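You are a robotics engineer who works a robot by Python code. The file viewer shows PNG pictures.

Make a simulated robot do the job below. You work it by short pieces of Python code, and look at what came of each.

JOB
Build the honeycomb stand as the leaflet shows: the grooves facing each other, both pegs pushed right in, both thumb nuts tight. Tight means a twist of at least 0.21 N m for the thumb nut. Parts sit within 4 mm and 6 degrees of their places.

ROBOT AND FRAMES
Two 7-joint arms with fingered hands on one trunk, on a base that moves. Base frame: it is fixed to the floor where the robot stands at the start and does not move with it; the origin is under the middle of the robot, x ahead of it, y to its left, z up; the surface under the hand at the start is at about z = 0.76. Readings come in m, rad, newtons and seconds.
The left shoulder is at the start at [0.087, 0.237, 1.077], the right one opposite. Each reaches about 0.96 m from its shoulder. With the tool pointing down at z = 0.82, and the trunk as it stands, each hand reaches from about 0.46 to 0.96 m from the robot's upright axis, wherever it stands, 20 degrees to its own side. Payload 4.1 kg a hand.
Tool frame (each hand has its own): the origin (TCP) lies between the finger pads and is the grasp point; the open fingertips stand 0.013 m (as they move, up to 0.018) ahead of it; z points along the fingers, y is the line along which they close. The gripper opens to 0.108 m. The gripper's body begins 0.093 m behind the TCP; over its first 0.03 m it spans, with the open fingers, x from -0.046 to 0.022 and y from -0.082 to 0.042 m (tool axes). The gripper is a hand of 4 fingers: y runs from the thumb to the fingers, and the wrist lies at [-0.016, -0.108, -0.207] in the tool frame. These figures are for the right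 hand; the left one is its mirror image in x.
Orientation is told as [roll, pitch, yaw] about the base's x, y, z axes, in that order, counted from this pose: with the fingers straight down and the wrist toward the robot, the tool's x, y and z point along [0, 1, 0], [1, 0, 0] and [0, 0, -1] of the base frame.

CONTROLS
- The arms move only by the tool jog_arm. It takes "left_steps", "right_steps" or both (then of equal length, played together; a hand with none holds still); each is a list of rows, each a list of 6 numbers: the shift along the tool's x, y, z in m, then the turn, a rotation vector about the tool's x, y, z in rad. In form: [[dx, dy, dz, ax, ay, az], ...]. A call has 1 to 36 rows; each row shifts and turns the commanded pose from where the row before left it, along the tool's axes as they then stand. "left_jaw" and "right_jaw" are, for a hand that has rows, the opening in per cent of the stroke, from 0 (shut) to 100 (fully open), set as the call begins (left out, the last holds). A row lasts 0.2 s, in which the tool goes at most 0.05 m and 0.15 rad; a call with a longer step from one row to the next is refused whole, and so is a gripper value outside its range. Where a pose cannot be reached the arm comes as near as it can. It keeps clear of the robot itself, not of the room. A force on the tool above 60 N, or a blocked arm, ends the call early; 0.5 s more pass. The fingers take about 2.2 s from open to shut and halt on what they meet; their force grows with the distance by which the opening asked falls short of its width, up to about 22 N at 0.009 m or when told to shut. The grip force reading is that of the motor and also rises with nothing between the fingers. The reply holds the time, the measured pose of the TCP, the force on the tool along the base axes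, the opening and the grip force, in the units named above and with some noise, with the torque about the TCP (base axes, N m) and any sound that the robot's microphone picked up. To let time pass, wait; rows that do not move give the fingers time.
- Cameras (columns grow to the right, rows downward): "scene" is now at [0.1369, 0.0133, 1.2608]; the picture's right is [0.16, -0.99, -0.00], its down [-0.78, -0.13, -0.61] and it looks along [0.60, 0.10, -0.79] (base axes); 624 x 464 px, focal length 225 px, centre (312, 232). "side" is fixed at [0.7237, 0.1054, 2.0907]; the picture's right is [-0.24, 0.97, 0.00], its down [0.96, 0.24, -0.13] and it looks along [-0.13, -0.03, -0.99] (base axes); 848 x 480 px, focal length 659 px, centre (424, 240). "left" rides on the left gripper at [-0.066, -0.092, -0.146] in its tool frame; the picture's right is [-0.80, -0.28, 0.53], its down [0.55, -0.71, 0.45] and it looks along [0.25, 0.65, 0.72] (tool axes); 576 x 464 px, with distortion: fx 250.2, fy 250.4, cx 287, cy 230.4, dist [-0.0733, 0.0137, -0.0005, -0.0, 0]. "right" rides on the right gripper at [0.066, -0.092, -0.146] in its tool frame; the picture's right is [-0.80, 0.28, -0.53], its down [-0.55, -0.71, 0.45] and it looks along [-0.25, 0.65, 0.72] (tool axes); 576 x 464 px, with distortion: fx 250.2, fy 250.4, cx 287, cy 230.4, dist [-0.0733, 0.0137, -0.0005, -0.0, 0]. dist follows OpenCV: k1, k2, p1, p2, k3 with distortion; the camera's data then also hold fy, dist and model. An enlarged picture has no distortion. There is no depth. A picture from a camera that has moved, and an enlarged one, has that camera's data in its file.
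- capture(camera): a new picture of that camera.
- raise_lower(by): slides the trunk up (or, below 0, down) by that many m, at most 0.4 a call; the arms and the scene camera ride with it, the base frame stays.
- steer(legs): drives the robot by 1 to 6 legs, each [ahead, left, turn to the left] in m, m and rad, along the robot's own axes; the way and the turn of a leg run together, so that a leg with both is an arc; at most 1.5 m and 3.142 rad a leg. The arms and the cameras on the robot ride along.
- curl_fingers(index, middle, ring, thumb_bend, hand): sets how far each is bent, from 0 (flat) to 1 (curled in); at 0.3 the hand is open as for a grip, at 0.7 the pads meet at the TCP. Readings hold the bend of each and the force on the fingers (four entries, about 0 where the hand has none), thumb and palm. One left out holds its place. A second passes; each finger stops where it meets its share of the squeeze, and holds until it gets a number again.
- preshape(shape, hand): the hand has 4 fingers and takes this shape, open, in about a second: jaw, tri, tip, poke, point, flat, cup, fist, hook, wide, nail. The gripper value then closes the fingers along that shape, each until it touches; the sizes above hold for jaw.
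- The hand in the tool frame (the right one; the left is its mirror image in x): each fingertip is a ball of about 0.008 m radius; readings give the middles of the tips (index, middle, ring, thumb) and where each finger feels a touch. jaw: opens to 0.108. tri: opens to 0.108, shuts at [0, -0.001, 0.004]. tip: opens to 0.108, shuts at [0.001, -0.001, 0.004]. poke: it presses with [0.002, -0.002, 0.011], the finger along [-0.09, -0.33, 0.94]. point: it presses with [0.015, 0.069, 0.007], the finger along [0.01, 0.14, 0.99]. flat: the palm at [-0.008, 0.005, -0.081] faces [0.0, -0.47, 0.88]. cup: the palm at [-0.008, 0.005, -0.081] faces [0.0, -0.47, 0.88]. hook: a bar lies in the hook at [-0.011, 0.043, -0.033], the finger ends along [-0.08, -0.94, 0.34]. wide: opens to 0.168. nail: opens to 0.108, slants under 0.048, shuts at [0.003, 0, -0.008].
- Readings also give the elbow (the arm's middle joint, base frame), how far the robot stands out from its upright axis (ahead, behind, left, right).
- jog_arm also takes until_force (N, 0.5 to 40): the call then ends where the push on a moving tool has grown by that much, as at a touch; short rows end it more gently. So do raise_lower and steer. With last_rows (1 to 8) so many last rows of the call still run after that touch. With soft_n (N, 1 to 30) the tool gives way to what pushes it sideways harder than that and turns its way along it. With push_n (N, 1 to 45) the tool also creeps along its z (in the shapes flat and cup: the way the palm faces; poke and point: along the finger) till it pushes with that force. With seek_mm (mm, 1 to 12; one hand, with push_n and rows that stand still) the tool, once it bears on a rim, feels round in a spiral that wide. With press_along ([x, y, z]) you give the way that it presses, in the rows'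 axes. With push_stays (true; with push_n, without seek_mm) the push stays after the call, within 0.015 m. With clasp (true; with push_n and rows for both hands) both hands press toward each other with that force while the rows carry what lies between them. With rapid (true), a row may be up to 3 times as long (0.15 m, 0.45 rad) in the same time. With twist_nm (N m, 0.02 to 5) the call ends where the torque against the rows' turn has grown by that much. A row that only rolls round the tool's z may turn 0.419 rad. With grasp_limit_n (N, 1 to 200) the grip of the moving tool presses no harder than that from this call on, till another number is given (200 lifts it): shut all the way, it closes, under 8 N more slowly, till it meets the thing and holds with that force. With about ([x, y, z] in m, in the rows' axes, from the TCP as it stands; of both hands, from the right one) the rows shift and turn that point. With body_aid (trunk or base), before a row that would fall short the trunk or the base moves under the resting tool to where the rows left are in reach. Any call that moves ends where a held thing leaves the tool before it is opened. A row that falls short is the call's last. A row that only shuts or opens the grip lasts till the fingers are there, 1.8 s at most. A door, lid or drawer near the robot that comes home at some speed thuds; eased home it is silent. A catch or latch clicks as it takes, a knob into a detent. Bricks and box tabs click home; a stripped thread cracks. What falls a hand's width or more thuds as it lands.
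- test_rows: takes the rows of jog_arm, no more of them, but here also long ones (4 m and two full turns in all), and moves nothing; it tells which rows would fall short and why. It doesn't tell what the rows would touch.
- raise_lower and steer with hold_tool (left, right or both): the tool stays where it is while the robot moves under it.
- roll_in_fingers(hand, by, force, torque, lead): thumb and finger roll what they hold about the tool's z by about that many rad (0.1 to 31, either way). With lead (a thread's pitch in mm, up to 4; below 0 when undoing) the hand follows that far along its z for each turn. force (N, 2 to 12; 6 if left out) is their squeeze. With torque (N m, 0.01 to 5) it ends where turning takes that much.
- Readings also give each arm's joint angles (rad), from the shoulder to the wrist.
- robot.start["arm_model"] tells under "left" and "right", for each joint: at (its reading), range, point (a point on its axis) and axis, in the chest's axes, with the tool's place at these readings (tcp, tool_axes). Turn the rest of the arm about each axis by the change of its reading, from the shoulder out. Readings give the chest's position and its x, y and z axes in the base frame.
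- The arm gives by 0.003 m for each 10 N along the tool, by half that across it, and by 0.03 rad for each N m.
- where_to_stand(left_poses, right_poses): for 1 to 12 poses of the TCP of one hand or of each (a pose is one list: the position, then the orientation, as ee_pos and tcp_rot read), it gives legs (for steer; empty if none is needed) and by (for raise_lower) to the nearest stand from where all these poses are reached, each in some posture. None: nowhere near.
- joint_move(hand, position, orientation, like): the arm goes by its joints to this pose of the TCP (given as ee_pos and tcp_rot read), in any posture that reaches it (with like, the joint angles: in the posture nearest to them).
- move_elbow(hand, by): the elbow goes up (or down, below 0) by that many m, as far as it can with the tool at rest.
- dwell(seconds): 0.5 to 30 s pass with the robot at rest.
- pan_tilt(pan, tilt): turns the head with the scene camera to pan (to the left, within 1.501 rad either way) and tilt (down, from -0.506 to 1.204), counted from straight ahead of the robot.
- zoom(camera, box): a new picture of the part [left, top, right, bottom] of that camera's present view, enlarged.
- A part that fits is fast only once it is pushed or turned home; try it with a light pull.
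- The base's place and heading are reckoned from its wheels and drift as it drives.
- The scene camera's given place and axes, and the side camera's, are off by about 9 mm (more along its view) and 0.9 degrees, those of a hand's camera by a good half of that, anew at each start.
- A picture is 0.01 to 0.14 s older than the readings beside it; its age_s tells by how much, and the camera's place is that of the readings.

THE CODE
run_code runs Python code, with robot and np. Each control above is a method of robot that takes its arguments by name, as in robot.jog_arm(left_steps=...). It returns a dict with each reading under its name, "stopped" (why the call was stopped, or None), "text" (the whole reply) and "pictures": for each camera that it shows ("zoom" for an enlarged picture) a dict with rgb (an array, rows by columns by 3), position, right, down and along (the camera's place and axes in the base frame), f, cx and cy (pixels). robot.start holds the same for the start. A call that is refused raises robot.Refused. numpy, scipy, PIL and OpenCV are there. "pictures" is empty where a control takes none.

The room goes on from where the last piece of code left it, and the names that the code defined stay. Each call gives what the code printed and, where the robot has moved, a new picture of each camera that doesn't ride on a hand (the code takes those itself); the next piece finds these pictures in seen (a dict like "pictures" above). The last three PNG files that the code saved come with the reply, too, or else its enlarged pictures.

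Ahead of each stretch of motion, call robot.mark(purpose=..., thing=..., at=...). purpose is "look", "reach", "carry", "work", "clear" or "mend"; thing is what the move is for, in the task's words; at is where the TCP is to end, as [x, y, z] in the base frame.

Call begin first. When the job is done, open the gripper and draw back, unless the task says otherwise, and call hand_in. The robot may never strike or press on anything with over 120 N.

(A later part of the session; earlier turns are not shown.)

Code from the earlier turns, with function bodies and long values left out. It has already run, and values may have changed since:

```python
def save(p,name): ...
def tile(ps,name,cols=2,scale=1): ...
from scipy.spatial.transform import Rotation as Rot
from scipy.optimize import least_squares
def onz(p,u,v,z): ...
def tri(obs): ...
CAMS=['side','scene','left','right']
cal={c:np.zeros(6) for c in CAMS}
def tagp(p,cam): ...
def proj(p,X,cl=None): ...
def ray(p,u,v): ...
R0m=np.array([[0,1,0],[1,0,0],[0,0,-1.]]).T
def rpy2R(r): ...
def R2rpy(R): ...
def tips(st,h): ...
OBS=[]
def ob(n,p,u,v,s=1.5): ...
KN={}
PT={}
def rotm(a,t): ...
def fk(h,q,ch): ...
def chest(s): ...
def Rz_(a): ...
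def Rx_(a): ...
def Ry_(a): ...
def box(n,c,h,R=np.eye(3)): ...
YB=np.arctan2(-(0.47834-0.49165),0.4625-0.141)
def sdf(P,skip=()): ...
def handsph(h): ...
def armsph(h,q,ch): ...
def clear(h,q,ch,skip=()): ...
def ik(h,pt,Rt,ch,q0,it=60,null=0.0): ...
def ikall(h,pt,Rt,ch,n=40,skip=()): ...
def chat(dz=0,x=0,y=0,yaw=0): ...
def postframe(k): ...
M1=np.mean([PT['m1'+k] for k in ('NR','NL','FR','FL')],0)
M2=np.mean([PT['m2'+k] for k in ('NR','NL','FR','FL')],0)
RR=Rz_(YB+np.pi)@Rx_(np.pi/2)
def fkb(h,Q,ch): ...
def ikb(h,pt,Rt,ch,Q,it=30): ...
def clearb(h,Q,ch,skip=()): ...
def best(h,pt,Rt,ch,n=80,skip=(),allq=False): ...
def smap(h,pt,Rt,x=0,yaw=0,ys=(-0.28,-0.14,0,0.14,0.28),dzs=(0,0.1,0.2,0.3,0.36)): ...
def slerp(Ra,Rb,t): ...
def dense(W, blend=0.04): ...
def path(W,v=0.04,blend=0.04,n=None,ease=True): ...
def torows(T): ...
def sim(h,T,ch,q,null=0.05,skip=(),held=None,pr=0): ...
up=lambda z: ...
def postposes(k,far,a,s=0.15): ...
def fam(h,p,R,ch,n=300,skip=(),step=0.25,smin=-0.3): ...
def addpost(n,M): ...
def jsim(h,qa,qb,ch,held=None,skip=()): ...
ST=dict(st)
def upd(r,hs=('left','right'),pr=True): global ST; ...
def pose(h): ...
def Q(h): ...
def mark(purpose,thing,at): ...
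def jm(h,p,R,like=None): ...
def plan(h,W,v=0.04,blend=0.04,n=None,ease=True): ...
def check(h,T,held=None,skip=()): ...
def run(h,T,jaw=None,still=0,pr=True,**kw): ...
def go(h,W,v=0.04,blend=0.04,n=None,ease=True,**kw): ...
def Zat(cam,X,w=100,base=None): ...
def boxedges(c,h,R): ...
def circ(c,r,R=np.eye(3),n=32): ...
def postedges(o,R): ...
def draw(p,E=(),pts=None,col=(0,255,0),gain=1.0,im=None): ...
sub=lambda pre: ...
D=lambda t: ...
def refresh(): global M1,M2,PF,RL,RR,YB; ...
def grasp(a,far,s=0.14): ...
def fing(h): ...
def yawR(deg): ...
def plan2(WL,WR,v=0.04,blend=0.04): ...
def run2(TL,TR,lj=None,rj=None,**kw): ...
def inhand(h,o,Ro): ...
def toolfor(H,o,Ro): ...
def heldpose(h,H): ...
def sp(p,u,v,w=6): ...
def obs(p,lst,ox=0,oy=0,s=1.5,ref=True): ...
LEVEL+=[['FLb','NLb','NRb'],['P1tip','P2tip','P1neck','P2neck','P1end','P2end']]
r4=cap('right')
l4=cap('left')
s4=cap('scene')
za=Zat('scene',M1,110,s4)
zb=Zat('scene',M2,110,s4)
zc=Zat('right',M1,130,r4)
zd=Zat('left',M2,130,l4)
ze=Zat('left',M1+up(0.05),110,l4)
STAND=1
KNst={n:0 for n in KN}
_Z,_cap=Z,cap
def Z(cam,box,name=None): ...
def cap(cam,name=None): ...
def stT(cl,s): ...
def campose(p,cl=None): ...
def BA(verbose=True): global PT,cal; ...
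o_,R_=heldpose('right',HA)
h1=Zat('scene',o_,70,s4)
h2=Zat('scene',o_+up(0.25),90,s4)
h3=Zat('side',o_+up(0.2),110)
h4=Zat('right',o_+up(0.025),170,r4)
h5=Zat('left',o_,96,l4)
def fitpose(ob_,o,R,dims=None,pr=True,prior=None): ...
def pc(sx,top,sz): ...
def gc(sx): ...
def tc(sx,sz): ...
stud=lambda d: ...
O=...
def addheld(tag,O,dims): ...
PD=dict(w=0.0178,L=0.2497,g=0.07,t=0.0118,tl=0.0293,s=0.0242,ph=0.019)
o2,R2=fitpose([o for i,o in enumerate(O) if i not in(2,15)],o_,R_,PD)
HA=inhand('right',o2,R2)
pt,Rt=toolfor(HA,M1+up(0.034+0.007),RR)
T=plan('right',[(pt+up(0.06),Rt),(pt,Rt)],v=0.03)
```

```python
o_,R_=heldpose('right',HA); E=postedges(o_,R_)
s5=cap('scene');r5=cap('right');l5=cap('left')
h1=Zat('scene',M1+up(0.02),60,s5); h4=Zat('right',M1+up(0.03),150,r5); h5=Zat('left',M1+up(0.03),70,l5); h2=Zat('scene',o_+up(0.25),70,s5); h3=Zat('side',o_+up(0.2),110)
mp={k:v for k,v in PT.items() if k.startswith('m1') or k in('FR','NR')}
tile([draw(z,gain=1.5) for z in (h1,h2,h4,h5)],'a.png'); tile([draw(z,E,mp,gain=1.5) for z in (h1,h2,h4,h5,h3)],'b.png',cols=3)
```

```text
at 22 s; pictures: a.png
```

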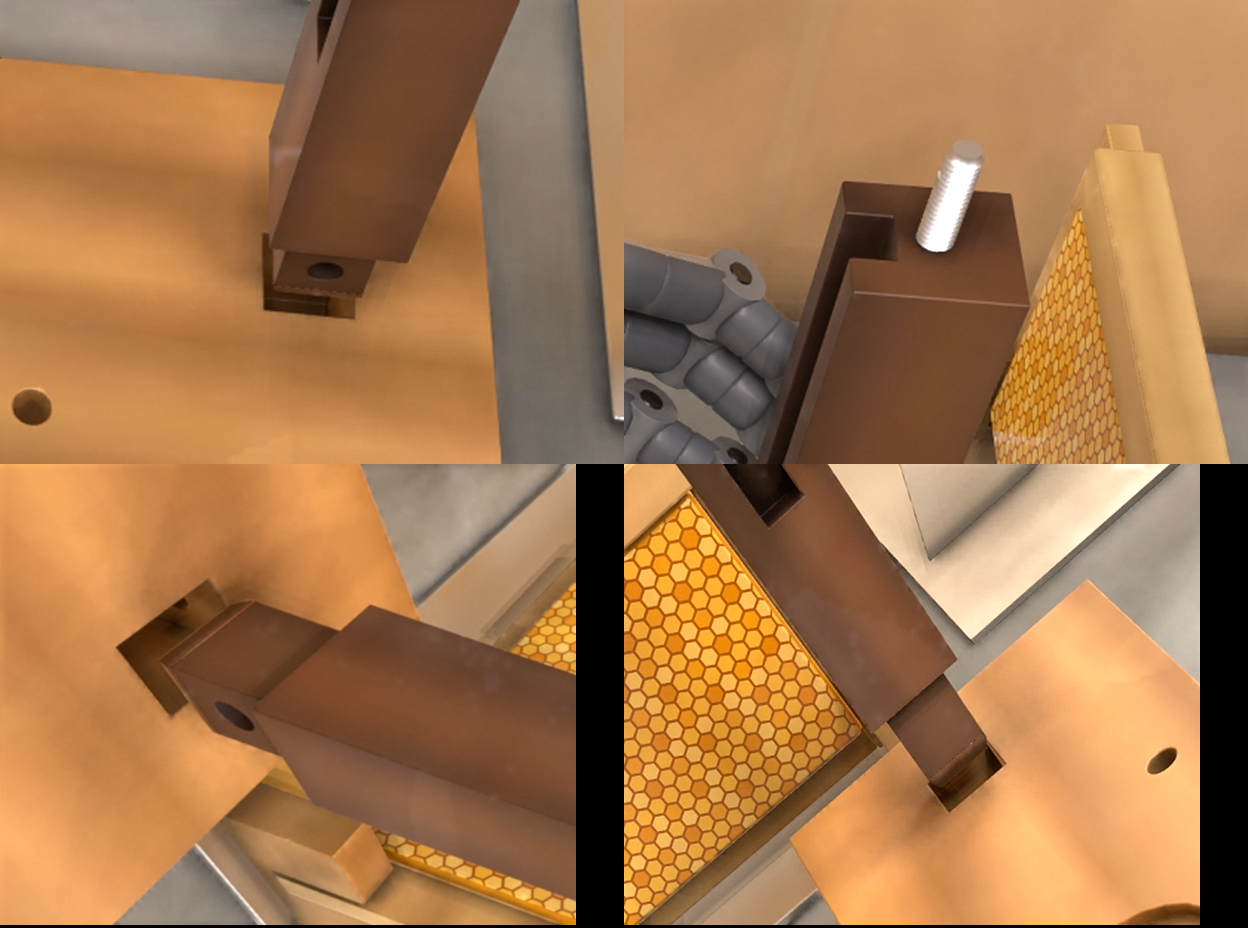

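```python
def reg(p,lst,ox=0,oy=0,add=True):
    e=[]
    for n,u,v in lst:
        uv=np.array(sp(p,u-ox,v-oy)); e.append(proj(p,PT[n])-uv)
        if add: ob(n,p,*uv,2)
    e=np.array(e); m=e.mean(0); print(p['cam'],'reg mm',(e*np.linalg.norm(PT[n]-p['position'])/p['f']*1000).round(1).tolist()); return m
e1=reg(h1,[('m1FL',262,233),('m1NL',263,310),('m1NR',355,320)])
e4=reg(h4,[('m1FL',118,648),('m1FR',209,579),('m1NL',172,715)],0,464)
e5=reg(h5,[('m1FL',950,812),('m1NL',1005,764),('m1FR',927,786),('NR',1087,580),('FR',790,838)],624,464)
def sh(p,e,l,ox=0,oy=0): return [(p,m,u-ox+e[0],v-oy+e[1]) for m,u,v in l]
ph=lambda d:[d['t'],-d['ph'],0]
O=sh(h1,e1,[(pc(1,0,1),272,248),(pc(1,0,-1),408,262),(ph,325,270)])+sh(h2,e1*0.8,[(pc(1,1,1),853,292),(pc(1,1,-1),1029,304),(pc(-1,1,-1),1011,193),(pc(-1,1,1),843,182),(stud,966,149)],624)+\
  sh(h4,e4,[(pc(-1,0,1),370,605),(pc(1,0,1),256,706),(tc(-1,1),255,602),(tc(1,1),170,668),(ph,234,716)],0,464)+\
  sh(h5,e5,[(pc(1,0,1),957,659),(pc(-1,0,1),872,733),(gc(1),803,495),(gc(-1),768,526),(tc(1,1),986,736),(tc(-1,1),932,783)],624,464)
o2,R2=fitpose(O,o_,R_,PD)
print('offset',o2+R2@[0,-0.034,0]-M1,np.degrees(Rot.from_matrix(R2@RR.T).as_rotvec()))
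```

```text
scene reg mm [[-0.2, -0.1], [0.2, -0.1], [0.3, -0.3]]
right reg mm [[27.6, -17.7], [13.5, 23.4], [-16.3, -18.2]]
left reg mm [[0.2, -0.9], [1.3, -1.8], [0.1, -0.6], [0.2, -1.3], [0.3, -0.1]]
shift [0.002  0.003  0.0049] rot deg [-0.3  -2.4   1.36] {'w': np.float64(0.0177), 'L': np.float64(0.2523), 'g': np.float64(0.0678), 't': np.float64(0.0123), 'tl': np.float64(0.0281), 's': np.float64(0.0243), 'ph': np.float64(0.017)} res mm [4.3 5.1 5.3 1.1 1.  1.2 1.1 0.4 3.7 5.2 1.7 2.7 3.4 3.6 3.9 0.  0.8 5.  6.6]
offset [0.0043 0.0022 0.011 ] [-0.137  -2.4954  1.1541]
at 22 s; pictures: none, as the robot has not moved
```

```python
OBS[:]=[o for o in OBS if o[1] is not h4]
e4=reg(h4,[('m1NL',118,648),('m1FL',209,579),('m1NR',172,715)],0,464)
O=sh(h1,e1,[(pc(1,0,1),272,248),(pc(1,0,-1),408,262),(ph,325,270)])+sh(h2,e1*0.8,[(pc(1,1,1),853,292),(pc(1,1,-1),1029,304),(pc(-1,1,-1),1011,193),(pc(-1,1,1),843,182),(stud,966,149)],624)+\
  sh(h4,e4,[(pc(-1,0,1),370,605),(pc(1,0,1),256,706),(tc(-1,1),255,602),(tc(1,1),170,668),(ph,234,716)],0,464)+\
  sh(h5,e5,[(pc(1,0,1),957,659),(pc(-1,0,1),872,733),(gc(1),803,495),(gc(-1),768,526),(tc(1,1),986,736),(tc(-1,1),932,783)],624,464)
o2,R2=fitpose(O,o_,R_,PD)
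print('offset',o2+R2@[0,-0.034,0]-M1,np.degrees(Rot.from_matrix(R2@RR.T).as_rotvec()))
```

```text
right reg mm [[0.2, 3.0], [0.3, 2.8], [0.3, 2.9]]
shift [-0.0013  0.0005  0.0018] rot deg [-0.44 -0.23 -0.3 ] {'w': np.float64(0.0176), 'L': np.float64(0.2501), 'g': np.float64(0.07), 't': np.float64(0.0118), 'tl': np.float64(0.0294), 's': np.float64(0.024), 'ph': np.float64(0.0186)} res mm [0.  0.1 0.5 0.2 0.3 0.3 0.3 0.1 0.3 1.2 0.7 0.6 0.4 0.3 0.3 0.3 0.5 0.6 0.8]
offset [-0.0003 -0.0005  0.0079] [-0.2798 -0.3284 -0.5087]
at 22 s; pictures: none, as the robot has not moved
```

```python
HA=inhand('right',o2,R2)
pa,Ra=toolfor(HA,M1+up(0.034+0.002),RR); pb,Rb=toolfor(HA,M1-up(0.003),RR)
mark('carry','post',pb)
go('right',[(pa,Ra),(pb,Rb)],v=0.005,blend=0.002,ease=False,until_force=6); fing('right')
o_,R_=heldpose('right',HA); print(o_-M1)
h1=Zat('scene',M1+up(0.02),60); h4=Zat('right',M1+up(0.03),150); h5=Zat('left',M1+up(0.03),70)
tile([draw(z,gain=1.4) for z in (h1,h4,h5)],'a.png',cols=3)
```

```text
t 24.4 stopped: stopped in row 9 (right hand): the force on the tool changed by as much as was asked; the commanded pose now lies on the row's line, as far along as the tool got
  right [0.493, 0.1513, 0.9559] [-1.126, 0.023, 0.054] F [0.0, -0.9, -1.2] T [0.01, -0.01, -0.01] w 0.0266 21.7 q [ 2.08  0.05 -2.12  1.72 -1.7   1.7  -1.66] elb [0.4133, 0.1562, 1.3494]
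  | right joints allow a turn about the tool's z of: [0.698, -1.047] | stopped in row 9 (right hand): the force on the tool changed by as much as was asked; the commanded pose now lies on the row's line, as far along as the tool got
[[0.0088, 0.0196, 0.0044], [-0.0106, 0.0203, 0.0034], [-0.0267, 0.0203, -0.0001], [-0.0022, -0.0259, 0.0029]] [12.3, 6.1, 2.8, 0.0, 21.2, 0.0] [-0.25, 0.1, 0.04]
[-0.0002 -0.      0.0002]
at 24 s; pictures: scene, side, a.png
```

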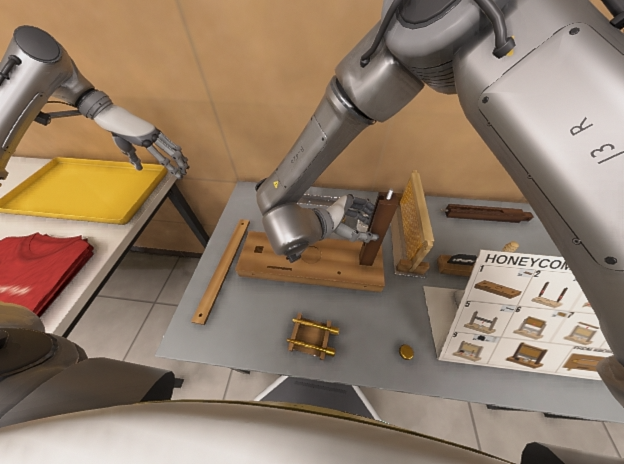

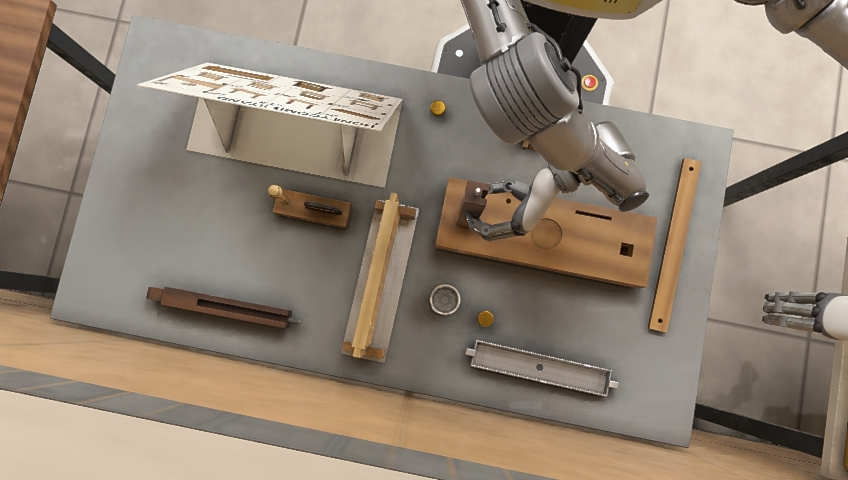

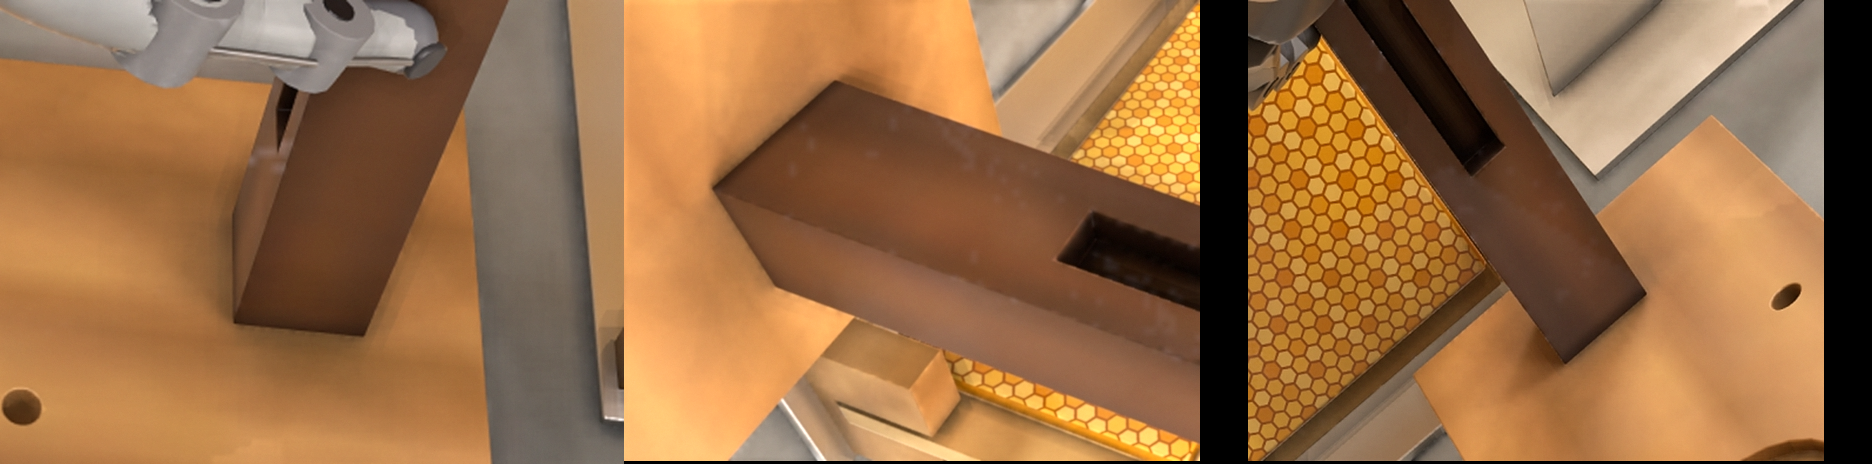

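```python
addpost('postR',M1); box('base',[*(M1+M2)[:2]/2,0.788],[0.07,0.21,0.026],Rz_(YB))
ch0=chest(ST); p,R=pose('right')
for a in (0.15,0.3,0.42):
  (pg,Rg),(pp,Rp),held=postposes('B',False,a,0.142)
  W=[(p,R),(p-R[:,2]*0.07,R),(np.array([0.53,0.22,1.16]),slerp(R,Rg,0.35)),(np.array([0.68,-0.02,1.13]),Rg),(pg+up(0.16),Rg),(pg,Rg)]
  q1,i1=sim('right',path(W),ch0,Q('right'),null=0); print(a,i1,q1.round(2))
  for ddz in (0,0.06,0.12):
    ch=(ch0[0]+up(ddz),ch0[1]); qa,ok=ik('right',pg+up(0.1+ddz),Rg,ch,q1)
    W=[(pg+up(0.1+ddz),Rg),(np.array([0.74,-0.15,1.12]),slerp(Rg,Rp,0.4)),(np.array([0.70,0.15,1.16]),slerp(Rg,Rp,0.8)),(np.array([0.6,0.40,1.13]),Rp),(pp+up(0.08),Rp),(pp,Rp)]
    q2,i2=sim('right',path(W),ch,qa,null=0,held=held); print('    ',ddz,i2,q2.round(2))
```

```text
0.15 {'n': 28, 'bad': [22, 23, 24, 25, 26, 27], 'clear': (0.022, 'postR', 21, 0), 'margin': 0.06, 'held': (9,)} [ 1.24  1.05 -1.86  0.88 -1.44  0.35 -2.94]
     0 {'n': 30, 'bad': [0, 1, 2, 3, 4, 5, 6, 7], 'clear': (-0.064, 'leaf', 5, 24), 'margin': 0.04, 'held': (0.065, 'frame', 13)} [ 0.45  0.2  -0.77  1.89 -2.82  0.57 -1.49]
     0.06 {'n': 29, 'bad': [0, 1, 2, 3, 4, 5, 6], 'clear': (-0.042, 'leaf', 6, 22), 'margin': 0.04, 'held': (0.065, 'frame', 12)} [ 0.4   0.21 -0.82  1.77 -2.83  0.4  -1.52]
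     0.12 {'n': 29, 'bad': [0, 1, 2, 3, 4, 5, 6, 7], 'clear': (-0.034, 'postRs', 11, 22), 'margin': 0.06, 'held': (0.065, 'frame', 12)} [ 0.34  0.19 -0.84  1.58 -2.65  0.2  -1.77]
0.3 {'n': 28, 'bad': [], 'clear': (0.022, 'postR', 21, 0), 'margin': 0.15, 'held': (9,)} [ 1.31  0.98 -1.95  0.88 -1.61  0.38 -2.8 ]
     0 {'n': 30, 'bad': [4, 5, 6], 'clear': (-0.069, 'leaf', 5, 25), 'margin': 0.03, 'held': (0.065, 'frame', 13)} [ 0.53  0.21 -0.78  1.95 -2.84  0.77 -1.48]
     0.06 {'n': 29, 'bad': [4, 5], 'clear': (-0.037, 'leaf', 6, 24), 'margin': 0.02, 'held': (0.065, 'frame', 12)} [ 0.4   0.18 -0.77  1.82 -2.8   0.6  -1.66]
     0.12 {'n': 29, 'bad': [4, 5, 6], 'clear': (-0.007, 'postRs', 11, 23), 'margin': 0.02, 'held': (0.065, 'frame', 12)} [ 0.39  0.2  -0.85  1.69 -2.84  0.43 -1.62]
0.42 {'n': 28, 'bad': [], 'clear': (0.022, 'postR', 21, 0), 'margin': 0.27, 'held': (9,)} [ 1.37  0.93 -2.04  0.93 -1.9   0.44 -2.51]
     0 {'n': 30, 'bad': [], 'clear': (-0.07, 'leaf', 5, 27), 'margin': 0.02, 'held': (0.065, 'frame', 13)} [ 0.62  0.23 -0.81  1.97 -2.84  0.92 -1.45]
     0.06 {'n': 29, 'bad': [], 'clear': (-0.003, 'postRs', 14, 24), 'margin': 0.03, 'held': (0.065, 'frame', 12)} [ 1.83  0.07 -2.47  1.84 -0.43 -1.16 -2.16]
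     0.12 {'n': 29, 'bad': [], 'clear': (-0.007, 'postR', 10, 28), 'margin': 0.04, 'held': (0.065, 'frame', 12)} [ 1.62  0.09 -2.43  1.69 -0.51 -1.12 -2.28]
at 24 s; pictures: none, as the robot has not moved
```

```python
for a in (0.2,0.42):
  (pg,Rg),(pp,Rp),held=postposes('B',False,a,0.145)
  print('== a',a,'pick'); fam('right',pg,Rg,ch0,smin=0.15)
  print('pick +0.08'); fam('right',pg,Rg,(ch0[0]+up(0.08),ch0[1]),smin=0.15)
  for ddz in (0,0.08,0.16,0.22):
    print('place',ddz); fam('right',pp,Rp,(ch0[0]+up(ddz),ch0[1]),smin=0.15)
```

```text
== a 0.2 pick
   0.45 [ 1.39  0.14  2.07  0.87 -1.02 -0.75 -1.21] elb [ 0.46 -0.    1.13] 0.045 ('wall', 21)
pick +0.08
   0.37 [ 1.17  0.14  1.81  0.67 -0.83 -0.68 -1.05] elb [ 0.44 -0.03  1.13] 0.041 ('leaf', 5)
   0.31 [ 1.19  0.84 -2.26  0.73 -0.48  0.11  2.66] elb [ 0.4  -0.22  1.2 ] 0.045 ('wall', 21)
   0.24 [ 1.22  0.85 -2.32  0.91  0.32 -0.07  1.91] elb [ 0.4  -0.22  1.21] 0.027 ('dipper', 14)
place 0
place 0.08
   0.54 [ 0.33  0.16 -1.09  1.74 -0.36 -0.41  2.18] elb [ 0.21 -0.04  0.92] 0.054 ('leaf', 6)
   0.22 [ 1.47  0.23 -1.97  1.92  2.65  1.15  0.46] elb [0.47 0.03 1.23] 0.027 ('postRs', 8)
place 0.16
   0.37 [ 1.3   0.17 -2.03  1.73  2.5   1.11  0.5 ] elb [0.45 0.03 1.24] 0.037 ('postRs', 8)
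   0.36 [ 0.26  0.12 -1.03  1.44 -0.84 -0.12  2.58] elb [ 0.18 -0.03  0.99] 0.036 ('body', 6)
   0.29 [ 0.23  0.1  -0.82  1.4  -1.96  0.13 -2.65] elb [ 0.18 -0.02  0.99] 0.029 ('postR', 14)
   0.22 [ 0.64  0.32 -1.23  1.71  2.64  0.46 -0.46] elb [ 0.32 -0.08  1.07] 0.022 ('leaf', 6)
   0.18 [ 0.59  0.28 -1.37  1.41 -1.28 -0.38 -2.82] elb [ 0.3  -0.07  1.05] 0.023 ('leaf', 6)
place 0.22
   0.54 [ 0.61  0.27 -1.32  1.57  2.33  0.43 -0.17] elb [ 0.31 -0.06  1.11] 0.054 ('postR', 10)
   0.49 [ 1.17  0.12 -2.05  1.56  2.37  1.05  0.55] elb [0.42 0.03 1.25] 0.049 ('postR', 9)
== a 0.42 pick
   0.45 [ 1.31  0.96 -1.87  0.94 -1.99  0.51 -2.55] elb [ 0.4  -0.24  1.19] 0.045 ('wall', 21)
   0.34 [ 1.46  0.08  2.22  0.94 -1.18 -0.49 -1.31] elb [0.46 0.03 1.14] 0.045 ('wall', 21)
   0.27 [ 1.07  0.99 -1.32  0.97 -2.22  0.69 -2.74] elb [ 0.37 -0.26  1.14] 0.033 ('leaf', 6)
   0.18 [ 1.17 -0.05  1.52  0.98 -0.81 -0.76 -1.01] elb [0.43 0.05 1.04] 0.018 ('leaf', 5)
pick +0.08
   0.42 [ 1.23  0.06  2.    0.72 -1.12 -0.43 -1.08] elb [0.44 0.01 1.14] 0.045 ('wall', 21)
   0.42 [ 1.18  0.81 -1.89  0.72 -1.94  0.39 -2.58] elb [ 0.41 -0.21  1.2 ] 0.045 ('wall', 21)
   0.22 [ 0.97  0.84 -1.27  0.75 -2.26  0.56 -2.78] elb [ 0.38 -0.23  1.16] 0.045 ('wall', 21)
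   0.15 [ 1.32  0.71 -2.42  0.7  -1.57  0.22 -2.49] elb [ 0.43 -0.17  1.23] 0.045 ('wall', 21)
place 0
   0.15 [ 0.37  0.01 -0.96  2.03 -0.01 -0.99  1.64] elb [0.22 0.02 0.85] 0.015 ('table', 5)
place 0.08
   0.52 [ 0.35  0.12 -1.07  1.87 -0.13 -0.74  1.81] elb [ 0.22 -0.02  0.92] 0.052 ('leaf', 5)
place 0.16
   0.62 [ 0.44  0.21 -1.25  1.62 -0.45 -0.5   2.31] elb [ 0.25 -0.05  1.02] 0.063 ('leaf', 6)
   0.25 [ 0.26  0.09 -1.06  1.66 -0.2  -0.51  1.8 ] elb [ 0.18 -0.02  0.99] 0.025 ('body', 6)
   0.19 [ 0.67  0.3  -1.49  1.59 -0.64 -0.58  2.81] elb [ 0.32 -0.07  1.07] 0.02 ('leaf', 6)
place 0.22
   0.54 [ 0.33  0.14 -1.17  1.41 -0.62 -0.31  2.35] elb [ 0.21 -0.03  1.06] 0.055 ('body', 6)
   0.21 [ 1.12  0.22 -1.83  1.64  2.65  0.86  0.06] elb [ 0.43 -0.    1.25] 0.052 ('postRs', 9)
   0.17 [ 0.91  0.26 -1.84  1.38 -0.89 -0.68 -2.83] elb [ 0.38 -0.04  1.18] 0.026 ('postR', 10)
at 24 s; pictures: none, as the robot has not moved
```

```python
res=[]
for a in (0.3,0.42):
  (pg,Rg),(pp,Rp),held=postposes('B',False,a,0.145)
  qg,ok=ik('right',pg,Rg,ch0,[1.35,0.95,-2.0,0.9,-1.85,0.44,-2.55])
  for ddz in (0.17,0.225):
    ch=(ch0[0]+up(ddz),ch0[1])
    s_,Qs=best('right',pp,Rp,ch,400,allq=True); keep=[]
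    for sc_,q in zip(s_,Qs):
        if q[4]+q[6]<-2 and sc_>0.02 and all(np.abs(q-k).max()>0.3 for k in keep): keep.append(q)
    for q in keep[:8]:
        for hz in (0.1,0.2):
            qq,i=sim('right',path([(pp,Rp),(pp+up(hz),Rp)]),ch,q,null=0)
            j=jsim('right',qg,qq,ch,held)
            res.append((min(i['clear'][0],j['clear'][0],j['held']),a,ddz,hz,q.round(2),qq.round(2),i['clear'],i['margin'],j))
res.sort(key=lambda r:-r[0])
for r in res[:8]: print(r)
```

```text
(np.float64(-0.011), 0.42, 0.17, 0.2, array([ 1.05,  0.3 , -1.91,  1.55, -0.73, -0.79, -2.87]), array([ 1.48,  0.44, -1.89,  2.03, -0.3 , -0.98, -2.97]), (0.013, 'postR', 9, 2), 0.02, {'clear': (0.004, 'postRs', 14, np.float64(0.75)), 'dev': np.float64(0.125), 'lo': array([ 0.48, -0.26,  0.94]), 'hi': array([0.77, 0.45, 1.16]), 'held': np.float64(-0.011)})
(np.float64(-0.014), 0.42, 0.225, 0.2, array([ 0.93,  0.25, -1.88,  1.36, -0.9 , -0.69, -2.79]), array([ 1.35,  0.4 , -1.91,  1.92, -0.41, -0.95, -2.98]), (0.023, 'postR', 10, 2), 0.02, {'clear': (0.008, 'postRs', 14, np.float64(0.79)), 'dev': np.float64(0.118), 'lo': array([ 0.48, -0.26,  0.98]), 'hi': array([0.77, 0.45, 1.16]), 'held': np.float64(-0.014)})
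(-0.023, 0.3, 0.225, 0.2, array([ 0.92,  0.23, -1.9 ,  1.27, -1.11, -0.72, -2.51]), array([ 1.2 ,  0.41, -1.82,  1.87, -0.58, -0.88, -2.94]), (0.014, 'postR', 10, 0), 0.06, {'clear': (-0.023, 'postRs', 14, np.float64(0.79)), 'dev': np.float64(0.126), 'lo': array([ 0.48, -0.26,  0.99]), 'hi': array([0.77, 0.45, 1.16]), 'held': np.float64(-0.011)})
(-0.025, 0.3, 0.225, 0.2, array([ 0.67,  0.25, -1.54,  1.26, -1.31, -0.46, -2.69]), array([ 1.18,  0.42, -1.79,  1.87, -0.57, -0.87, -2.98]), (0.029, 'postR', 14, 0), 0.02, {'clear': (-0.025, 'postRs', 14, np.float64(0.79)), 'dev': np.float64(0.126), 'lo': array([ 0.48, -0.26,  0.99]), 'hi': array([0.77, 0.45, 1.16]), 'held': np.float64(-0.011)})
(-0.028, 0.3, 0.17, 0.2, array([ 0.91,  0.31, -1.78,  1.46, -0.97, -0.69, -2.75]), array([ 1.32,  0.45, -1.8 ,  1.98, -0.45, -0.93, -2.97]), (0.021, 'postR', 9, 3), 0.03, {'clear': (-0.028, 'postRs', 14, np.float64(0.79)), 'dev': np.float64(0.133), 'lo': array([ 0.48, -0.26,  0.95]), 'hi': array([0.77, 0.45, 1.16]), 'held': np.float64(-0.013)})
(-0.055, 0.42, 0.225, 0.1, array([ 0.93,  0.25, -1.88,  1.36, -0.9 , -0.69, -2.79]), array([ 1.11,  0.34, -1.89,  1.68, -0.62, -0.83, -2.96]), (0.023, 'postR', 10, 2), 0.04, {'clear': (-0.055, 'postR', 14, np.float64(0.79)), 'dev': np.float64(0.108), 'lo': array([ 0.48, -0.26,  0.95]), 'hi': array([0.77, 0.45, 1.06]), 'held': np.float64(-0.014)})
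(-0.057, 0.42, 0.17, 0.1, array([ 1.05,  0.3 , -1.91,  1.55, -0.73, -0.79, -2.87]), array([ 1.24,  0.37, -1.91,  1.82, -0.5 , -0.91, -2.98]), (0.013, 'postR', 9, 2), 0.02, {'clear': (-0.057, 'postR', 14, np.float64(0.79)), 'dev': np.float64(0.113), 'lo': array([ 0.48, -0.26,  0.91]), 'hi': array([0.77, 0.45, 1.06]), 'held': np.float64(-0.015)})
(-0.059, 0.42, 0.225, 0.2, array([ 0.35,  0.16, -0.88,  1.45, -2.83,  0.3 , -1.78]), array([ 0.43,  0.11, -0.69,  1.92, -2.8 ,  0.89, -1.76]), (0.002, 'postR', 14, 0), 0.04, {'clear': (-0.059, 'postRs', 13, np.float64(0.5)), 'dev': np.float64(0.233), 'lo': array([ 0.46, -0.26,  0.87]), 'hi': array([0.77, 0.46, 1.16]), 'held': np.float64(-0.025)})
at 24 s; pictures: none, as the robot has not moved
```

```python
def pegframe(k):
    n,t=PT[k+'neck'],PT[k+'tip']; y=(t-n); y[2]=0; y/=np.linalg.norm(y); z=np.array([0,0,1.]); return n,np.array([np.cross(y,z),y,z]).T
def pegposes(k,hole,a):
    o,Ro=pegframe(k); G=Rx_(a)@R0m; g=np.array([0,-0.012,0.003]); Rh=Rz_(YB-np.pi/2)
    return (o+Ro@g,Ro@G),(PT[hole]+Rh@(g-[0,0.105,0]),Rh@G),(PT[hole]+Rh@g,Rh@G)
box('cradle',[0.268,0.275,0.772],[0.045,0.047,0.012])
def bestf(h,p,R,ch,cond=None,n=100,skip=()):
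    s_,Qs=best(h,p,R,ch,n,skip,allq=True)
    for a,q in zip(s_,Qs):
        if cond is None or cond(q): return round(float(a),2)
    return -9
(pg,Rg),(pp,Rp),held=postposes('B',False,0.35,0.145)
for x,y in ((-0.12,0.3),(-0.12,0.38),(-0.2,0.3),(-0.2,0.38)):
  for dz in (0.13,0.25,0.35):
    ch=chat(dz,x,y); out=[bestf('right',pp,Rp,ch,lambda q:q[4]+q[6]<-2,200),'|']
    for h in ('right','left'):
        A1=pegposes('P2','ph1',0.4);A2=pegposes('P1','ph2',0.4)
        out+=[bestf(h,*P_,ch,skip=('table','cradle')) for P_ in (A1[0],A1[2],A2[0],A2[1],A2[2])]+['|']
    print(x,y,dz,*out)
```

```text
-0.12 0.3 0.13 0.3 | 0.15 0.43 0.07 0.15 0.18 | 0.35 0.37 0.29 0.32 0.39 |
-0.12 0.3 0.25 0.3 | 0.49 0.43 0.38 0.08 0.08 | 0.31 0.37 0.25 0.6 0.39 |
-0.12 0.3 0.35 0.07 | 0.69 0.43 0.38 -9 -9 | 0.36 0.37 0.15 0.87 0.39 |
-0.12 0.38 0.13 0.28 | 0.2 0.43 0.11 0.24 0.31 | 0.25 0.37 0.17 0.3 0.39 |
-0.12 0.38 0.25 0.24 | 0.48 0.43 0.43 0.23 0.28 | 0.22 0.37 0.16 0.51 0.39 |
-0.12 0.38 0.35 0.09 | 0.82 0.43 0.7 0.22 0.15 | 0.12 0.33 0.07 0.8 0.39 |
-0.2 0.3 0.13 0.26 | 0.31 0.43 0.21 0.21 0.15 | 0.44 0.37 0.41 0.54 0.39 |
-0.2 0.3 0.25 0.19 | 0.62 0.43 0.54 0.11 -9 | 0.41 0.37 0.38 0.8 0.39 |
-0.2 0.3 0.35 0.16 | 0.89 0.43 0.82 -9 -9 | 0.34 0.37 0.36 1.11 0.39 |
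-0.2 0.38 0.13 0.31 | 0.32 0.43 0.24 0.34 0.37 | 0.32 0.37 0.26 0.52 0.39 |
-0.2 0.38 0.25 0.22 | 0.62 0.43 0.53 0.29 0.26 | 0.23 0.37 0.24 0.68 0.39 |
-0.2 0.38 0.35 0.16 | 0.89 0.43 0.87 0.2 -9 | 0.06 0.15 0.12 0.9 0.39 |
at 24 s; pictures: none, as the robot has not moved
```

```python
for a in (0.3,0.42):
  (pg,Rg),(pp,Rp),held=postposes('B',False,a,0.145)
  qg,ok=ik('right',pg,Rg,ch0,[1.35,0.95,-2.0,0.9,-1.85,0.44,-2.55])
  for x,y,dz in ((-0.18,0.3,0.2),(-0.18,0.3,0.28),(-0.18,0.38,0.2),(-0.12,0.38,0.2)):
    ch=chat(dz,x,y); print(a,x,y,dz)
    s_,Qs=best('right',pp,Rp,ch,500,allq=True); keep=[]
    for sc_,q in zip(s_,Qs):
        if q[4]+q[6]<-2 and sc_>0.1 and all(np.abs(q-k).max()>0.3 for k in keep):
            keep.append(q); print('   ',round(sc_,2),q.round(2),fk('right',q,ch)[2][3].round(2),clear('right',q,ch))
```

```text
0.3 -0.18 0.3 0.2
    0.29 [ 0.49  0.04 -0.34  1.27 -2.    0.6  -2.71] [0.1  0.08 0.94] (np.float64(0.03096539074217744), 'postR', 14)
    0.27 [ 0.89  0.45 -1.25  1.28 -1.19 -0.08 -2.66] [ 0.21 -0.03  1.06] (np.float64(0.027211356785726573), 'postR', 14)
    0.17 [ 0.63  0.26 -0.69  1.26 -1.83  0.34 -2.5 ] [0.15 0.01 0.98] (np.float64(0.016796036584659876), 'postR', 14)
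    0.16 [ 0.97  0.49 -1.15  1.38 -2.64  0.14 -1.14] [ 0.23 -0.04  1.1 ] (np.float64(0.01571090205614263), 'postR', 14)
0.3 -0.18 0.3 0.28
    0.13 [ 0.9   0.4  -1.19  1.17 -2.68 -0.03 -1.19] [ 0.22 -0.01  1.14] (np.float64(0.013185829699473552), 'postR', 14)
0.3 -0.18 0.38 0.2
    0.3 [ 0.64  0.49 -0.86  1.35 -1.42  0.22 -2.7 ] [0.15 0.01 1.01] (np.float64(0.030214641841032577), 'postR', 14)
    0.3 [ 0.5   0.31 -0.51  1.35 -1.72  0.5  -2.7 ] [0.11 0.06 0.96] (np.float64(0.030352427185035363), 'postR', 14)
    0.19 [ 0.41  0.09 -0.2   1.35 -1.93  0.74 -2.81] [0.08 0.13 0.93] (np.float64(0.038691711984134), 'postR', 14)
    0.18 [ 0.97  0.67 -1.21  1.47 -2.62  0.04 -1.1 ] [ 0.22 -0.02  1.12] (np.float64(0.01830626608162464), 'postR', 14)
0.3 -0.12 0.38 0.2
    0.3 [ 0.27  0.11 -0.24  1.57 -2.02  0.76 -2.7 ] [0.09 0.11 0.91] (np.float64(0.030092939990916334), 'postR', 14)
    0.28 [ 0.83  0.7  -1.35  1.59 -1.15 -0.2  -2.66] [ 0.24 -0.04  1.08] (np.float64(0.027698861521532933), 'postR', 14)
    0.16 [ 0.8   0.7  -1.08  1.69 -2.7   0.19 -1.14] [ 0.24 -0.05  1.08] (np.float64(0.01595461816041071), 'postR', 14)
    0.12 [ 0.44  0.43 -0.62  1.57 -1.9   0.42 -2.42] [0.15 0.01 0.96] (np.float64(0.012252259300521588), 'postR', 14)
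0.42 -0.18 0.3 0.2
    0.29 [ 0.47 -0.08 -0.17  1.34 -2.29  0.8  -2.69] [0.09 0.11 0.94] (np.float64(0.02912525307438571), 'postR', 14)
    0.27 [ 1.16  0.52 -1.65  1.36 -0.89 -0.28 -2.66] [ 0.26 -0.03  1.15] (np.float64(0.02680331452326494), 'postR', 14)
    0.26 [ 1.04  0.51 -1.21  1.41 -2.6   0.25 -1.17] [ 0.24 -0.04  1.12] (np.float64(0.026874651072489347), 'postR', 11)
    0.12 [ 0.59  0.18 -0.51  1.33 -2.15  0.58 -2.4 ] [0.14 0.03 0.97] (np.float64(0.01204804975172459), 'postR', 14)
    0.1 [ 0.96  0.48 -1.11  1.38 -2.39  0.25 -1.49] [ 0.23 -0.04  1.09] (np.float64(0.010470886619965591), 'postR', 14)
0.42 -0.18 0.3 0.28
    0.29 [ 0.62  0.23 -0.77  1.11 -1.72  0.28 -2.71] [0.14 0.02 1.05] (np.float64(0.03012431168495315), 'postR', 14)
    0.27 [ 0.76  0.34 -1.11  1.12 -1.37  0.05 -2.73] [ 0.18 -0.    1.1 ] (np.float64(0.03193628971254234), 'postR', 14)
    0.23 [ 0.95  0.42 -1.23  1.22 -2.64  0.1  -1.25] [ 0.23 -0.02  1.16] (np.float64(0.02271311931029614), 'postR', 14)
    0.16 [ 0.5   0.07 -0.47  1.11 -1.91  0.47 -2.84] [0.1  0.06 1.03] (np.float64(0.039807881988252275), 'postR', 14)
0.42 -0.18 0.38 0.2
    0.3 [ 0.99  0.68 -1.43  1.44 -1.03 -0.12 -2.7 ] [ 0.22 -0.02  1.12] (np.float64(0.029808923901113782), 'postR', 14)
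    0.29 [ 1.05  0.69 -1.27  1.5  -2.57  0.15 -1.14] [ 0.23 -0.02  1.15] (np.float64(0.03049325767584292), 'postR', 14)
    0.27 [ 0.42  0.06 -0.14  1.42 -2.14  0.86 -2.73] [0.08 0.14 0.93] (np.float64(0.0316378200797736), 'postR', 14)
    0.19 [ 0.51  0.29 -0.44  1.41 -1.99  0.63 -2.53] [0.11 0.06 0.96] (np.float64(0.019215480307612637), 'postR', 14)
    0.12 [ 1.07  0.69 -1.52  1.42 -1.25 -0.15 -2.39] [ 0.23 -0.02  1.15] (np.float64(0.01193300271098835), 'postR', 14)
0.42 -0.12 0.38 0.2
    0.26 [ 0.28  0.06 -0.17  1.63 -2.22  0.91 -2.64] [0.09 0.13 0.91] (np.float64(0.02586887729868194), 'postR', 14)
    0.26 [ 1.14  0.75 -1.74  1.65 -0.94 -0.41 -2.64] [ 0.29 -0.03  1.18] (np.float64(0.0256727707335187), 'postR', 14)
    0.24 [ 0.86  0.72 -1.11  1.72 -2.62  0.31 -1.22] [ 0.25 -0.05  1.1 ] (np.float64(0.023555430676062625), 'postR', 11)
at 24 s; pictures: none, as the robot has not moved
```

```python
out=[]
for a in (0.35,0.42):
  (pg,Rg),(pp,Rp),held=postposes('B',False,a,0.145)
  p,R=pose('right')
  W=[(p,R),(p-R[:,2]*0.07,R),(np.array([0.53,0.22,1.16]),slerp(R,Rg,0.35)),(np.array([0.68,-0.02,1.13]),Rg),(pg+up(0.16),Rg),(pg,Rg)]
  qg,i1=sim('right',path(W),ch0,Q('right'),null=0)
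  for dx,dy in ((-0.18,0.08),(-0.2,0.15)):
   for ddz in (0,0.1):
    for mid in ([0.72,-0.1,1.2],[0.72,0.1,1.22]):
      mid=np.array(mid); Rm=Rp
      q1,i1=sim('right',path([(pg,Rg),(pg+up(0.12),Rg),(mid-up(ddz),Rm)]),ch0,qg,null=0,held=held)
      ch=(ch0[0]+[dx,dy,ddz],ch0[1]); m2=mid+[dx,dy,0]
      q2,i2=sim('right',path([(m2,Rm),(np.array([0.5,0.43,1.2]),Rp),(pp+up(0.12),Rp),(pp,Rp)]),ch,q1,null=0,held=held)
      print(a,dx,dy,ddz,mid,i1['bad'],i1['clear'],i1['held'],q1.round(1),'|',i2['bad'],i2['clear'],i2['held'],i2['margin'],q2.round(2))
```

```text
0.35 -0.18 0.08 0 [ 0.72 -0.1   1.2 ] [6, 7, 8, 9, 10, 11, 12, 13] (0.035, 'leaf', 6, 18) (0.077, 'wall', 3) [ 0.8  1.  -0.1  1.1 -1.2  1.2 -2.8] | [] (-0.002, 'postR', 14, 18) (-0.001, 'postR', 6) 0.21 [ 0.84  0.44 -0.83  1.45 -2.16  0.41 -1.85]
0.35 -0.18 0.08 0 [0.72 0.1  1.22] [] (0.045, 'wall', 21, 3) (0.056, 'frame', 14) [ 1.3  1.2 -1.3  1.5 -0.5  0.4 -2.8] | [] (0.014, 'postR', 14, 15) (0.018, 'postR', 0) 0.17 [ 1.33  0.6  -1.74  1.47 -0.91 -0.34 -2.45]
0.35 -0.18 0.08 0.1 [ 0.72 -0.1   1.2 ] [6, 7, 8, 9, 10, 11, 12, 13, 14, 15] (-0.032, 'leaf', 7, 18) (0.061, 'frame', 18) [ 0.7  0.8 -0.   1.1 -1.3  1.2 -2.9] | [] (0.002, 'postR', 14, 17) (-0.001, 'postR', 6) 0.08 [ 0.66  0.29 -0.78  1.22 -1.76  0.28 -2.53]
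0.35 -0.18 0.08 0.1 [0.72 0.1  1.22] [] (0.045, 'wall', 21, 3) (-0.0, 'frame', 15) [ 1.1  1.1 -1.1  1.5 -0.6  0.3 -3. ] | [] (0.027, 'postR', 14, 11) (0.018, 'postR', 0) 0.03 [ 0.86  0.43 -1.23  1.23 -1.21 -0.04 -2.71]
0.35 -0.2 0.15 0 [ 0.72 -0.1   1.2 ] [6, 7, 8, 9, 10, 11, 12, 13] (0.035, 'leaf', 6, 18) (0.077, 'wall', 3) [ 0.8  1.  -0.1  1.1 -1.2  1.2 -2.8] | [] (-0.0, 'postR', 14, 15) (-0.008, 'postR', 3) 0.21 [ 0.76  0.52 -0.74  1.42 -1.82  0.42 -2.25]
0.35 -0.2 0.15 0 [0.72 0.1  1.22] [] (0.045, 'wall', 21, 3) (0.056, 'frame', 14) [ 1.3  1.2 -1.3  1.5 -0.5  0.4 -2.8] | [] (0.021, 'postR', 14, 9) (0.079, 'postR', 0) 0.17 [ 1.06  0.71 -1.38  1.47 -0.95 -0.08 -2.69]
0.35 -0.2 0.15 0.1 [ 0.72 -0.1   1.2 ] [6, 7, 8, 9, 10, 11, 12, 13, 14, 15] (-0.032, 'leaf', 7, 18) (0.061, 'frame', 18) [ 0.7  0.8 -0.   1.1 -1.3  1.2 -2.9] | [] (0.011, 'postR', 14, 14) (-0.008, 'postR', 3) 0.08 [ 0.55  0.29 -0.55  1.21 -1.63  0.46 -2.83]
0.35 -0.2 0.15 0.1 [0.72 0.1  1.22] [] (0.045, 'wall', 21, 3) (-0.0, 'frame', 15) [ 1.1  1.1 -1.1  1.5 -0.6  0.3 -3. ] | [] (0.034, 'postR', 14, 8) (0.079, 'postR', 0) 0.03 [ 0.7   0.47 -0.97  1.24 -1.13  0.17 -2.98]
0.42 -0.18 0.08 0 [ 0.72 -0.1   1.2 ] [7, 8, 9, 10, 11, 12, 13] (0.017, 'leaf', 6, 18) (0.077, 'wall', 3) [ 0.8  0.9  0.1  1.1 -1.4  1.4 -2.8] | [] (0.001, 'postR', 14, 18) (-0.001, 'postR', 6) 0.25 [ 0.72  0.3  -0.57  1.47 -2.23  0.65 -2.09]
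0.42 -0.18 0.08 0 [0.72 0.1  1.22] [] (0.045, 'wall', 21, 3) (0.056, 'frame', 14) [ 1.4  1.2 -1.3  1.5 -0.6  0.4 -2.8] | [] (0.008, 'postR', 14, 14) (0.018, 'postR', 0) 0.22 [ 1.51  0.58 -1.96  1.49 -0.87 -0.42 -2.3 ]
0.42 -0.18 0.08 0.1 [ 0.72 -0.1   1.2 ] [7, 8, 9, 10, 11, 12, 13, 14, 15] (-0.025, 'leaf', 7, 18) (0.061, 'frame', 18) [ 0.7  0.8 -0.   1.1 -1.3  1.2 -2.9] | [] (0.005, 'postR', 14, 18) (-0.001, 'postR', 6) 0.09 [ 0.67  0.29 -0.73  1.26 -2.    0.38 -2.35]
0.42 -0.18 0.08 0.1 [0.72 0.1  1.22] [] (0.045, 'wall', 21, 3) (-0.0, 'frame', 15) [ 1.2  1.1 -1.2  1.5 -0.6  0.3 -2.9] | [] (0.021, 'postR', 14, 15) (0.018, 'postR', 0) 0.06 [ 1.08  0.49 -1.57  1.28 -1.08 -0.22 -2.56]
0.42 -0.2 0.15 0 [ 0.72 -0.1   1.2 ] [7, 8, 9, 10, 11, 12, 13] (0.017, 'leaf', 6, 18) (0.077, 'wall', 3) [ 0.8  0.9  0.1  1.1 -1.4  1.4 -2.8] | [] (0.006, 'postR', 14, 16) (-0.008, 'postR', 3) 0.25 [ 0.66  0.36 -0.47  1.45 -2.03  0.69 -2.32]
0.42 -0.2 0.15 0 [0.72 0.1  1.22] [] (0.045, 'wall', 21, 3) (0.056, 'frame', 14) [ 1.4  1.2 -1.3  1.5 -0.6  0.4 -2.8] | [] (0.016, 'postR', 14, 10) (0.079, 'postR', 0) 0.22 [ 1.24  0.74 -1.59  1.48 -1.   -0.16 -2.5 ]
0.42 -0.2 0.15 0.1 [ 0.72 -0.1   1.2 ] [7, 8, 9, 10, 11, 12, 13, 14, 15] (-0.025, 'leaf', 7, 18) (0.061, 'frame', 18) [ 0.7  0.8 -0.   1.1 -1.3  1.2 -2.9] | [] (0.01, 'postR', 14, 15) (-0.008, 'postR', 3) 0.09 [ 0.58  0.32 -0.57  1.25 -1.78  0.48 -2.67]
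0.42 -0.2 0.15 0.1 [0.72 0.1  1.22] [] (0.045, 'wall', 21, 3) (-0.0, 'frame', 15) [ 1.2  1.1 -1.2  1.5 -0.6  0.3 -2.9] | [] (0.031, 'postR', 14, 9) (0.079, 'postR', 0) 0.06 [ 0.83  0.56 -1.2   1.29 -1.02  0.03 -2.92]
at 24 s; pictures: none, as the robot has not moved
```

```python
p,R=pose('right')
pr=np.array([0.50,0.235,1.12])
qr,i=sim('right',path([(p,R),(p-R[:,2]*0.07,R),(pr,R)]),ch0,Q('right'),null=0); print(i,qr.round(2))
for a in (0.1,0.2,0.3):
  (pg,Rg),(pp,Rp),held=postposes('B',False,a,0.145)
  s_,Qs=best('right',pg,Rg,ch0,600,allq=True); keep=[]
  for sc_,q in zip(s_,Qs):
    if q[4]+q[6]>1 and q[2]<0 and sc_>0.1 and all(np.abs(q-k).max()>0.3 for k in keep): keep.append(q)
  for qg in keep[:3]:
    qpre,i=sim('right',path([(pg,Rg),(pg+up(0.15),Rg)]),ch0,qg,null=0)
    print(a,qg.round(2),i['clear'],i['margin'],'jm',jsim('right',qr,qpre,ch0))
    for dx,dy,ddz in ((-0.18,0.08,0),(-0.18,0.08,0.1)):
      mid=np.array([0.72,0.18,1.18])
      q1,i1=sim('right',path([(pg,Rg),(pg+up(0.12),Rg),(np.array([0.74,-0.1,1.12]),slerp(Rg,Rp,0.5)),(mid,Rp)]),ch0,qg,null=0,held=held)
      ch=(ch0[0]+[dx,dy,ddz],ch0[1]); m2=mid+[dx,dy,ddz]
      q2,i2=sim('right',path([(m2,Rp),(np.array([0.49,0.45,1.17]),Rp),(pp+up(0.12),Rp),(pp,Rp)]),ch,q1,null=0,held=held)
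      print('     ',ddz,i1['bad'],i1['clear'],i1['held'],i1['margin'],q1.round(1),'|',i2['bad'],i2['clear'],i2['held'],i2['margin'],q2.round(2))
```

```text
{'n': 8, 'bad': [], 'clear': (0.022, 'postR', 21, 0), 'margin': 0.2, 'held': (9,)} [ 2.34  0.13 -1.92  1.54 -1.56  1.81 -2.03]
0.1 [ 1.32  1.   -2.22  0.9  -0.49  0.19  2.66] (0.045, 'wall', 21, 5) 0.13 jm {'clear': (0.041, 'wall', 21, np.float64(0.96)), 'dev': np.float64(0.138), 'lo': array([ 0.5 , -0.26,  0.94]), 'hi': array([0.77, 0.23, 1.12]), 'held': 9}
      0 [] (0.045, 'wall', 21, 3) (0.058, 'frame', 14) 0.14 [ 1.1  1.  -1.2  1.7  0.2  0.   2.7] | [] (0.04, 'postR', 12, 2) (0.09, 'postR', 0) 0.29 [ 0.71  0.37 -1.01  1.49 -0.23 -0.11  2.55]
      0.1 [] (0.045, 'wall', 21, 3) (0.058, 'frame', 14) 0.14 [ 1.1  1.  -1.2  1.7  0.2  0.   2.7] | [] (0.056, 'postR', 13, 9) (0.098, 'postR', 0) 0.29 [ 0.57  0.22 -0.92  1.24 -0.25  0.1   2.34]
0.1 [ 1.37  0.98 -2.36  0.99 -0.09  0.1   2.35] (0.045, 'wall', 21, 6) 0.02 jm {'clear': (0.041, 'wall', 21, np.float64(0.96)), 'dev': np.float64(0.132), 'lo': array([ 0.5 , -0.26,  0.94]), 'hi': array([0.77, 0.23, 1.12]), 'held': 9}
      0 [] (0.045, 'wall', 21, 3) (0.058, 'frame', 14) 0.04 [ 1.1  1.  -1.2  1.8  0.5 -0.   2.5] | [] (0.043, 'postRs', 15, 2) (0.09, 'postR', 0) 0.51 [ 0.69  0.36 -0.99  1.53 -0.05 -0.15  2.33]
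      0.1 [] (0.045, 'wall', 21, 3) (0.058, 'frame', 14) 0.04 [ 1.1  1.  -1.2  1.8  0.5 -0.   2.5] | [] (0.056, 'postR', 13, 9) (0.098, 'postR', 0) 0.52 [ 0.57  0.24 -0.94  1.29 -0.04  0.06  2.16]
0.1 [ 1.4   0.98 -2.37  1.14  0.57 -0.04  1.7 ] (0.02, 'dipper', 14, 0) 0.04 jm {'clear': (0.004, 'wall', 21, np.float64(0.88)), 'dev': np.float64(0.22), 'lo': array([ 0.46, -0.26,  0.94]), 'hi': array([0.83, 0.34, 1.12]), 'held': 9}
      0 [] (0.02, 'dipper', 14, 0) (0.058, 'frame', 14) 0.03 [ 1.4  1.1 -1.3  1.7  2.8 -0.   0.4] | [] (0.043, 'postRs', 15, 2) (0.09, 'postR', 0) 0.03 [ 1.3   0.58 -1.58  1.7   2.43  0.52  0.53]
      0.1 [] (0.02, 'dipper', 14, 0) (0.058, 'frame', 14) 0.03 [ 1.4  1.1 -1.3  1.7  2.8 -0.   0.4] | [] (0.056, 'postR', 13, 13) (0.098, 'postR', 0) 0.05 [ 0.91  0.45 -1.25  1.49  2.2   0.25  0.35]
0.2 [ 1.43  0.94 -2.45  0.95 -0.52  0.1   2.8 ] (0.045, 'wall', 21, 5) 0.02 jm {'clear': (0.041, 'wall', 21, np.float64(0.96)), 'dev': np.float64(0.138), 'lo': array([ 0.5 , -0.26,  0.94]), 'hi': array([0.77, 0.23, 1.12]), 'held': 9}
      0 [] (0.045, 'wall', 21, 3) (0.058, 'frame', 14) 0.05 [ 1.2  1.1 -1.3  1.7  0.1  0.1  2.9] | [] (0.043, 'postR', 14, 3) (0.09, 'postR', 0) 0.11 [ 0.83  0.46 -1.15  1.51 -0.35 -0.18  2.76]
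      0.1 [] (0.045, 'wall', 21, 3) (0.058, 'frame', 14) 0.05 [ 1.2  1.1 -1.3  1.7  0.1  0.1  2.9] | [] (0.057, 'postR', 13, 10) (0.098, 'postR', 0) 0.14 [ 0.63  0.29 -0.99  1.27 -0.41  0.02  2.55]
0.2 [ 1.42  0.97 -2.4   1.18  0.52 -0.15  1.72] (0.012, 'dipper', 14, 0) 0.04 jm {'clear': (0.013, 'wall', 21, np.float64(0.88)), 'dev': np.float64(0.204), 'lo': array([ 0.47, -0.26,  0.94]), 'hi': array([0.82, 0.33, 1.12]), 'held': 9}
      0 [] (0.012, 'dipper', 14, 0) (0.058, 'frame', 14) 0.03 [ 1.6  1.1 -1.5  1.8  2.7  0.   0.5] | [] (0.057, 'postR', 13, 9) (0.09, 'postR', 0) 0.03 [ 1.5   0.55 -1.8   1.72  2.51  0.62  0.61]
      0.1 [] (0.012, 'dipper', 14, 0) (0.058, 'frame', 14) 0.03 [ 1.6  1.1 -1.5  1.8  2.7  0.   0.5] | [] (0.057, 'postR', 13, 10) (0.098, 'postR', 0) 0.07 [ 1.16  0.48 -1.59  1.53  2.31  0.46  0.49]
0.2 [ 1.09  1.05 -1.64  1.25  0.85 -0.51  0.91] (0.011, 'dipper', 14, 0) 0.92 jm {'clear': (-0.012, 'wall', 21, np.float64(0.88)), 'dev': np.float64(0.288), 'lo': array([ 0.44, -0.26,  0.94]), 'hi': array([0.87, 0.43, 1.19]), 'held': 9}
      0 [] (0.011, 'dipper', 14, 0) (0.058, 'frame', 14) 0.65 [ 1.7  1.1 -1.8  1.9  2.   0.2  1.2] | [] (0.057, 'postR', 13, 9) (0.09, 'postR', 0) 0.2 [ 1.66  0.46 -2.06  1.72  2.46  0.8   0.89]
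      0.1 [] (0.011, 'dipper', 14, 0) (0.058, 'frame', 14) 0.65 [ 1.7  1.1 -1.8  1.9  2.   0.2  1.2] | [] (0.057, 'postR', 13, 10) (0.098, 'postR', 0) 0.3 [ 1.44  0.37 -2.04  1.53  2.29  0.79  0.9 ]
at 24 s; pictures: none, as the robot has not moved
```

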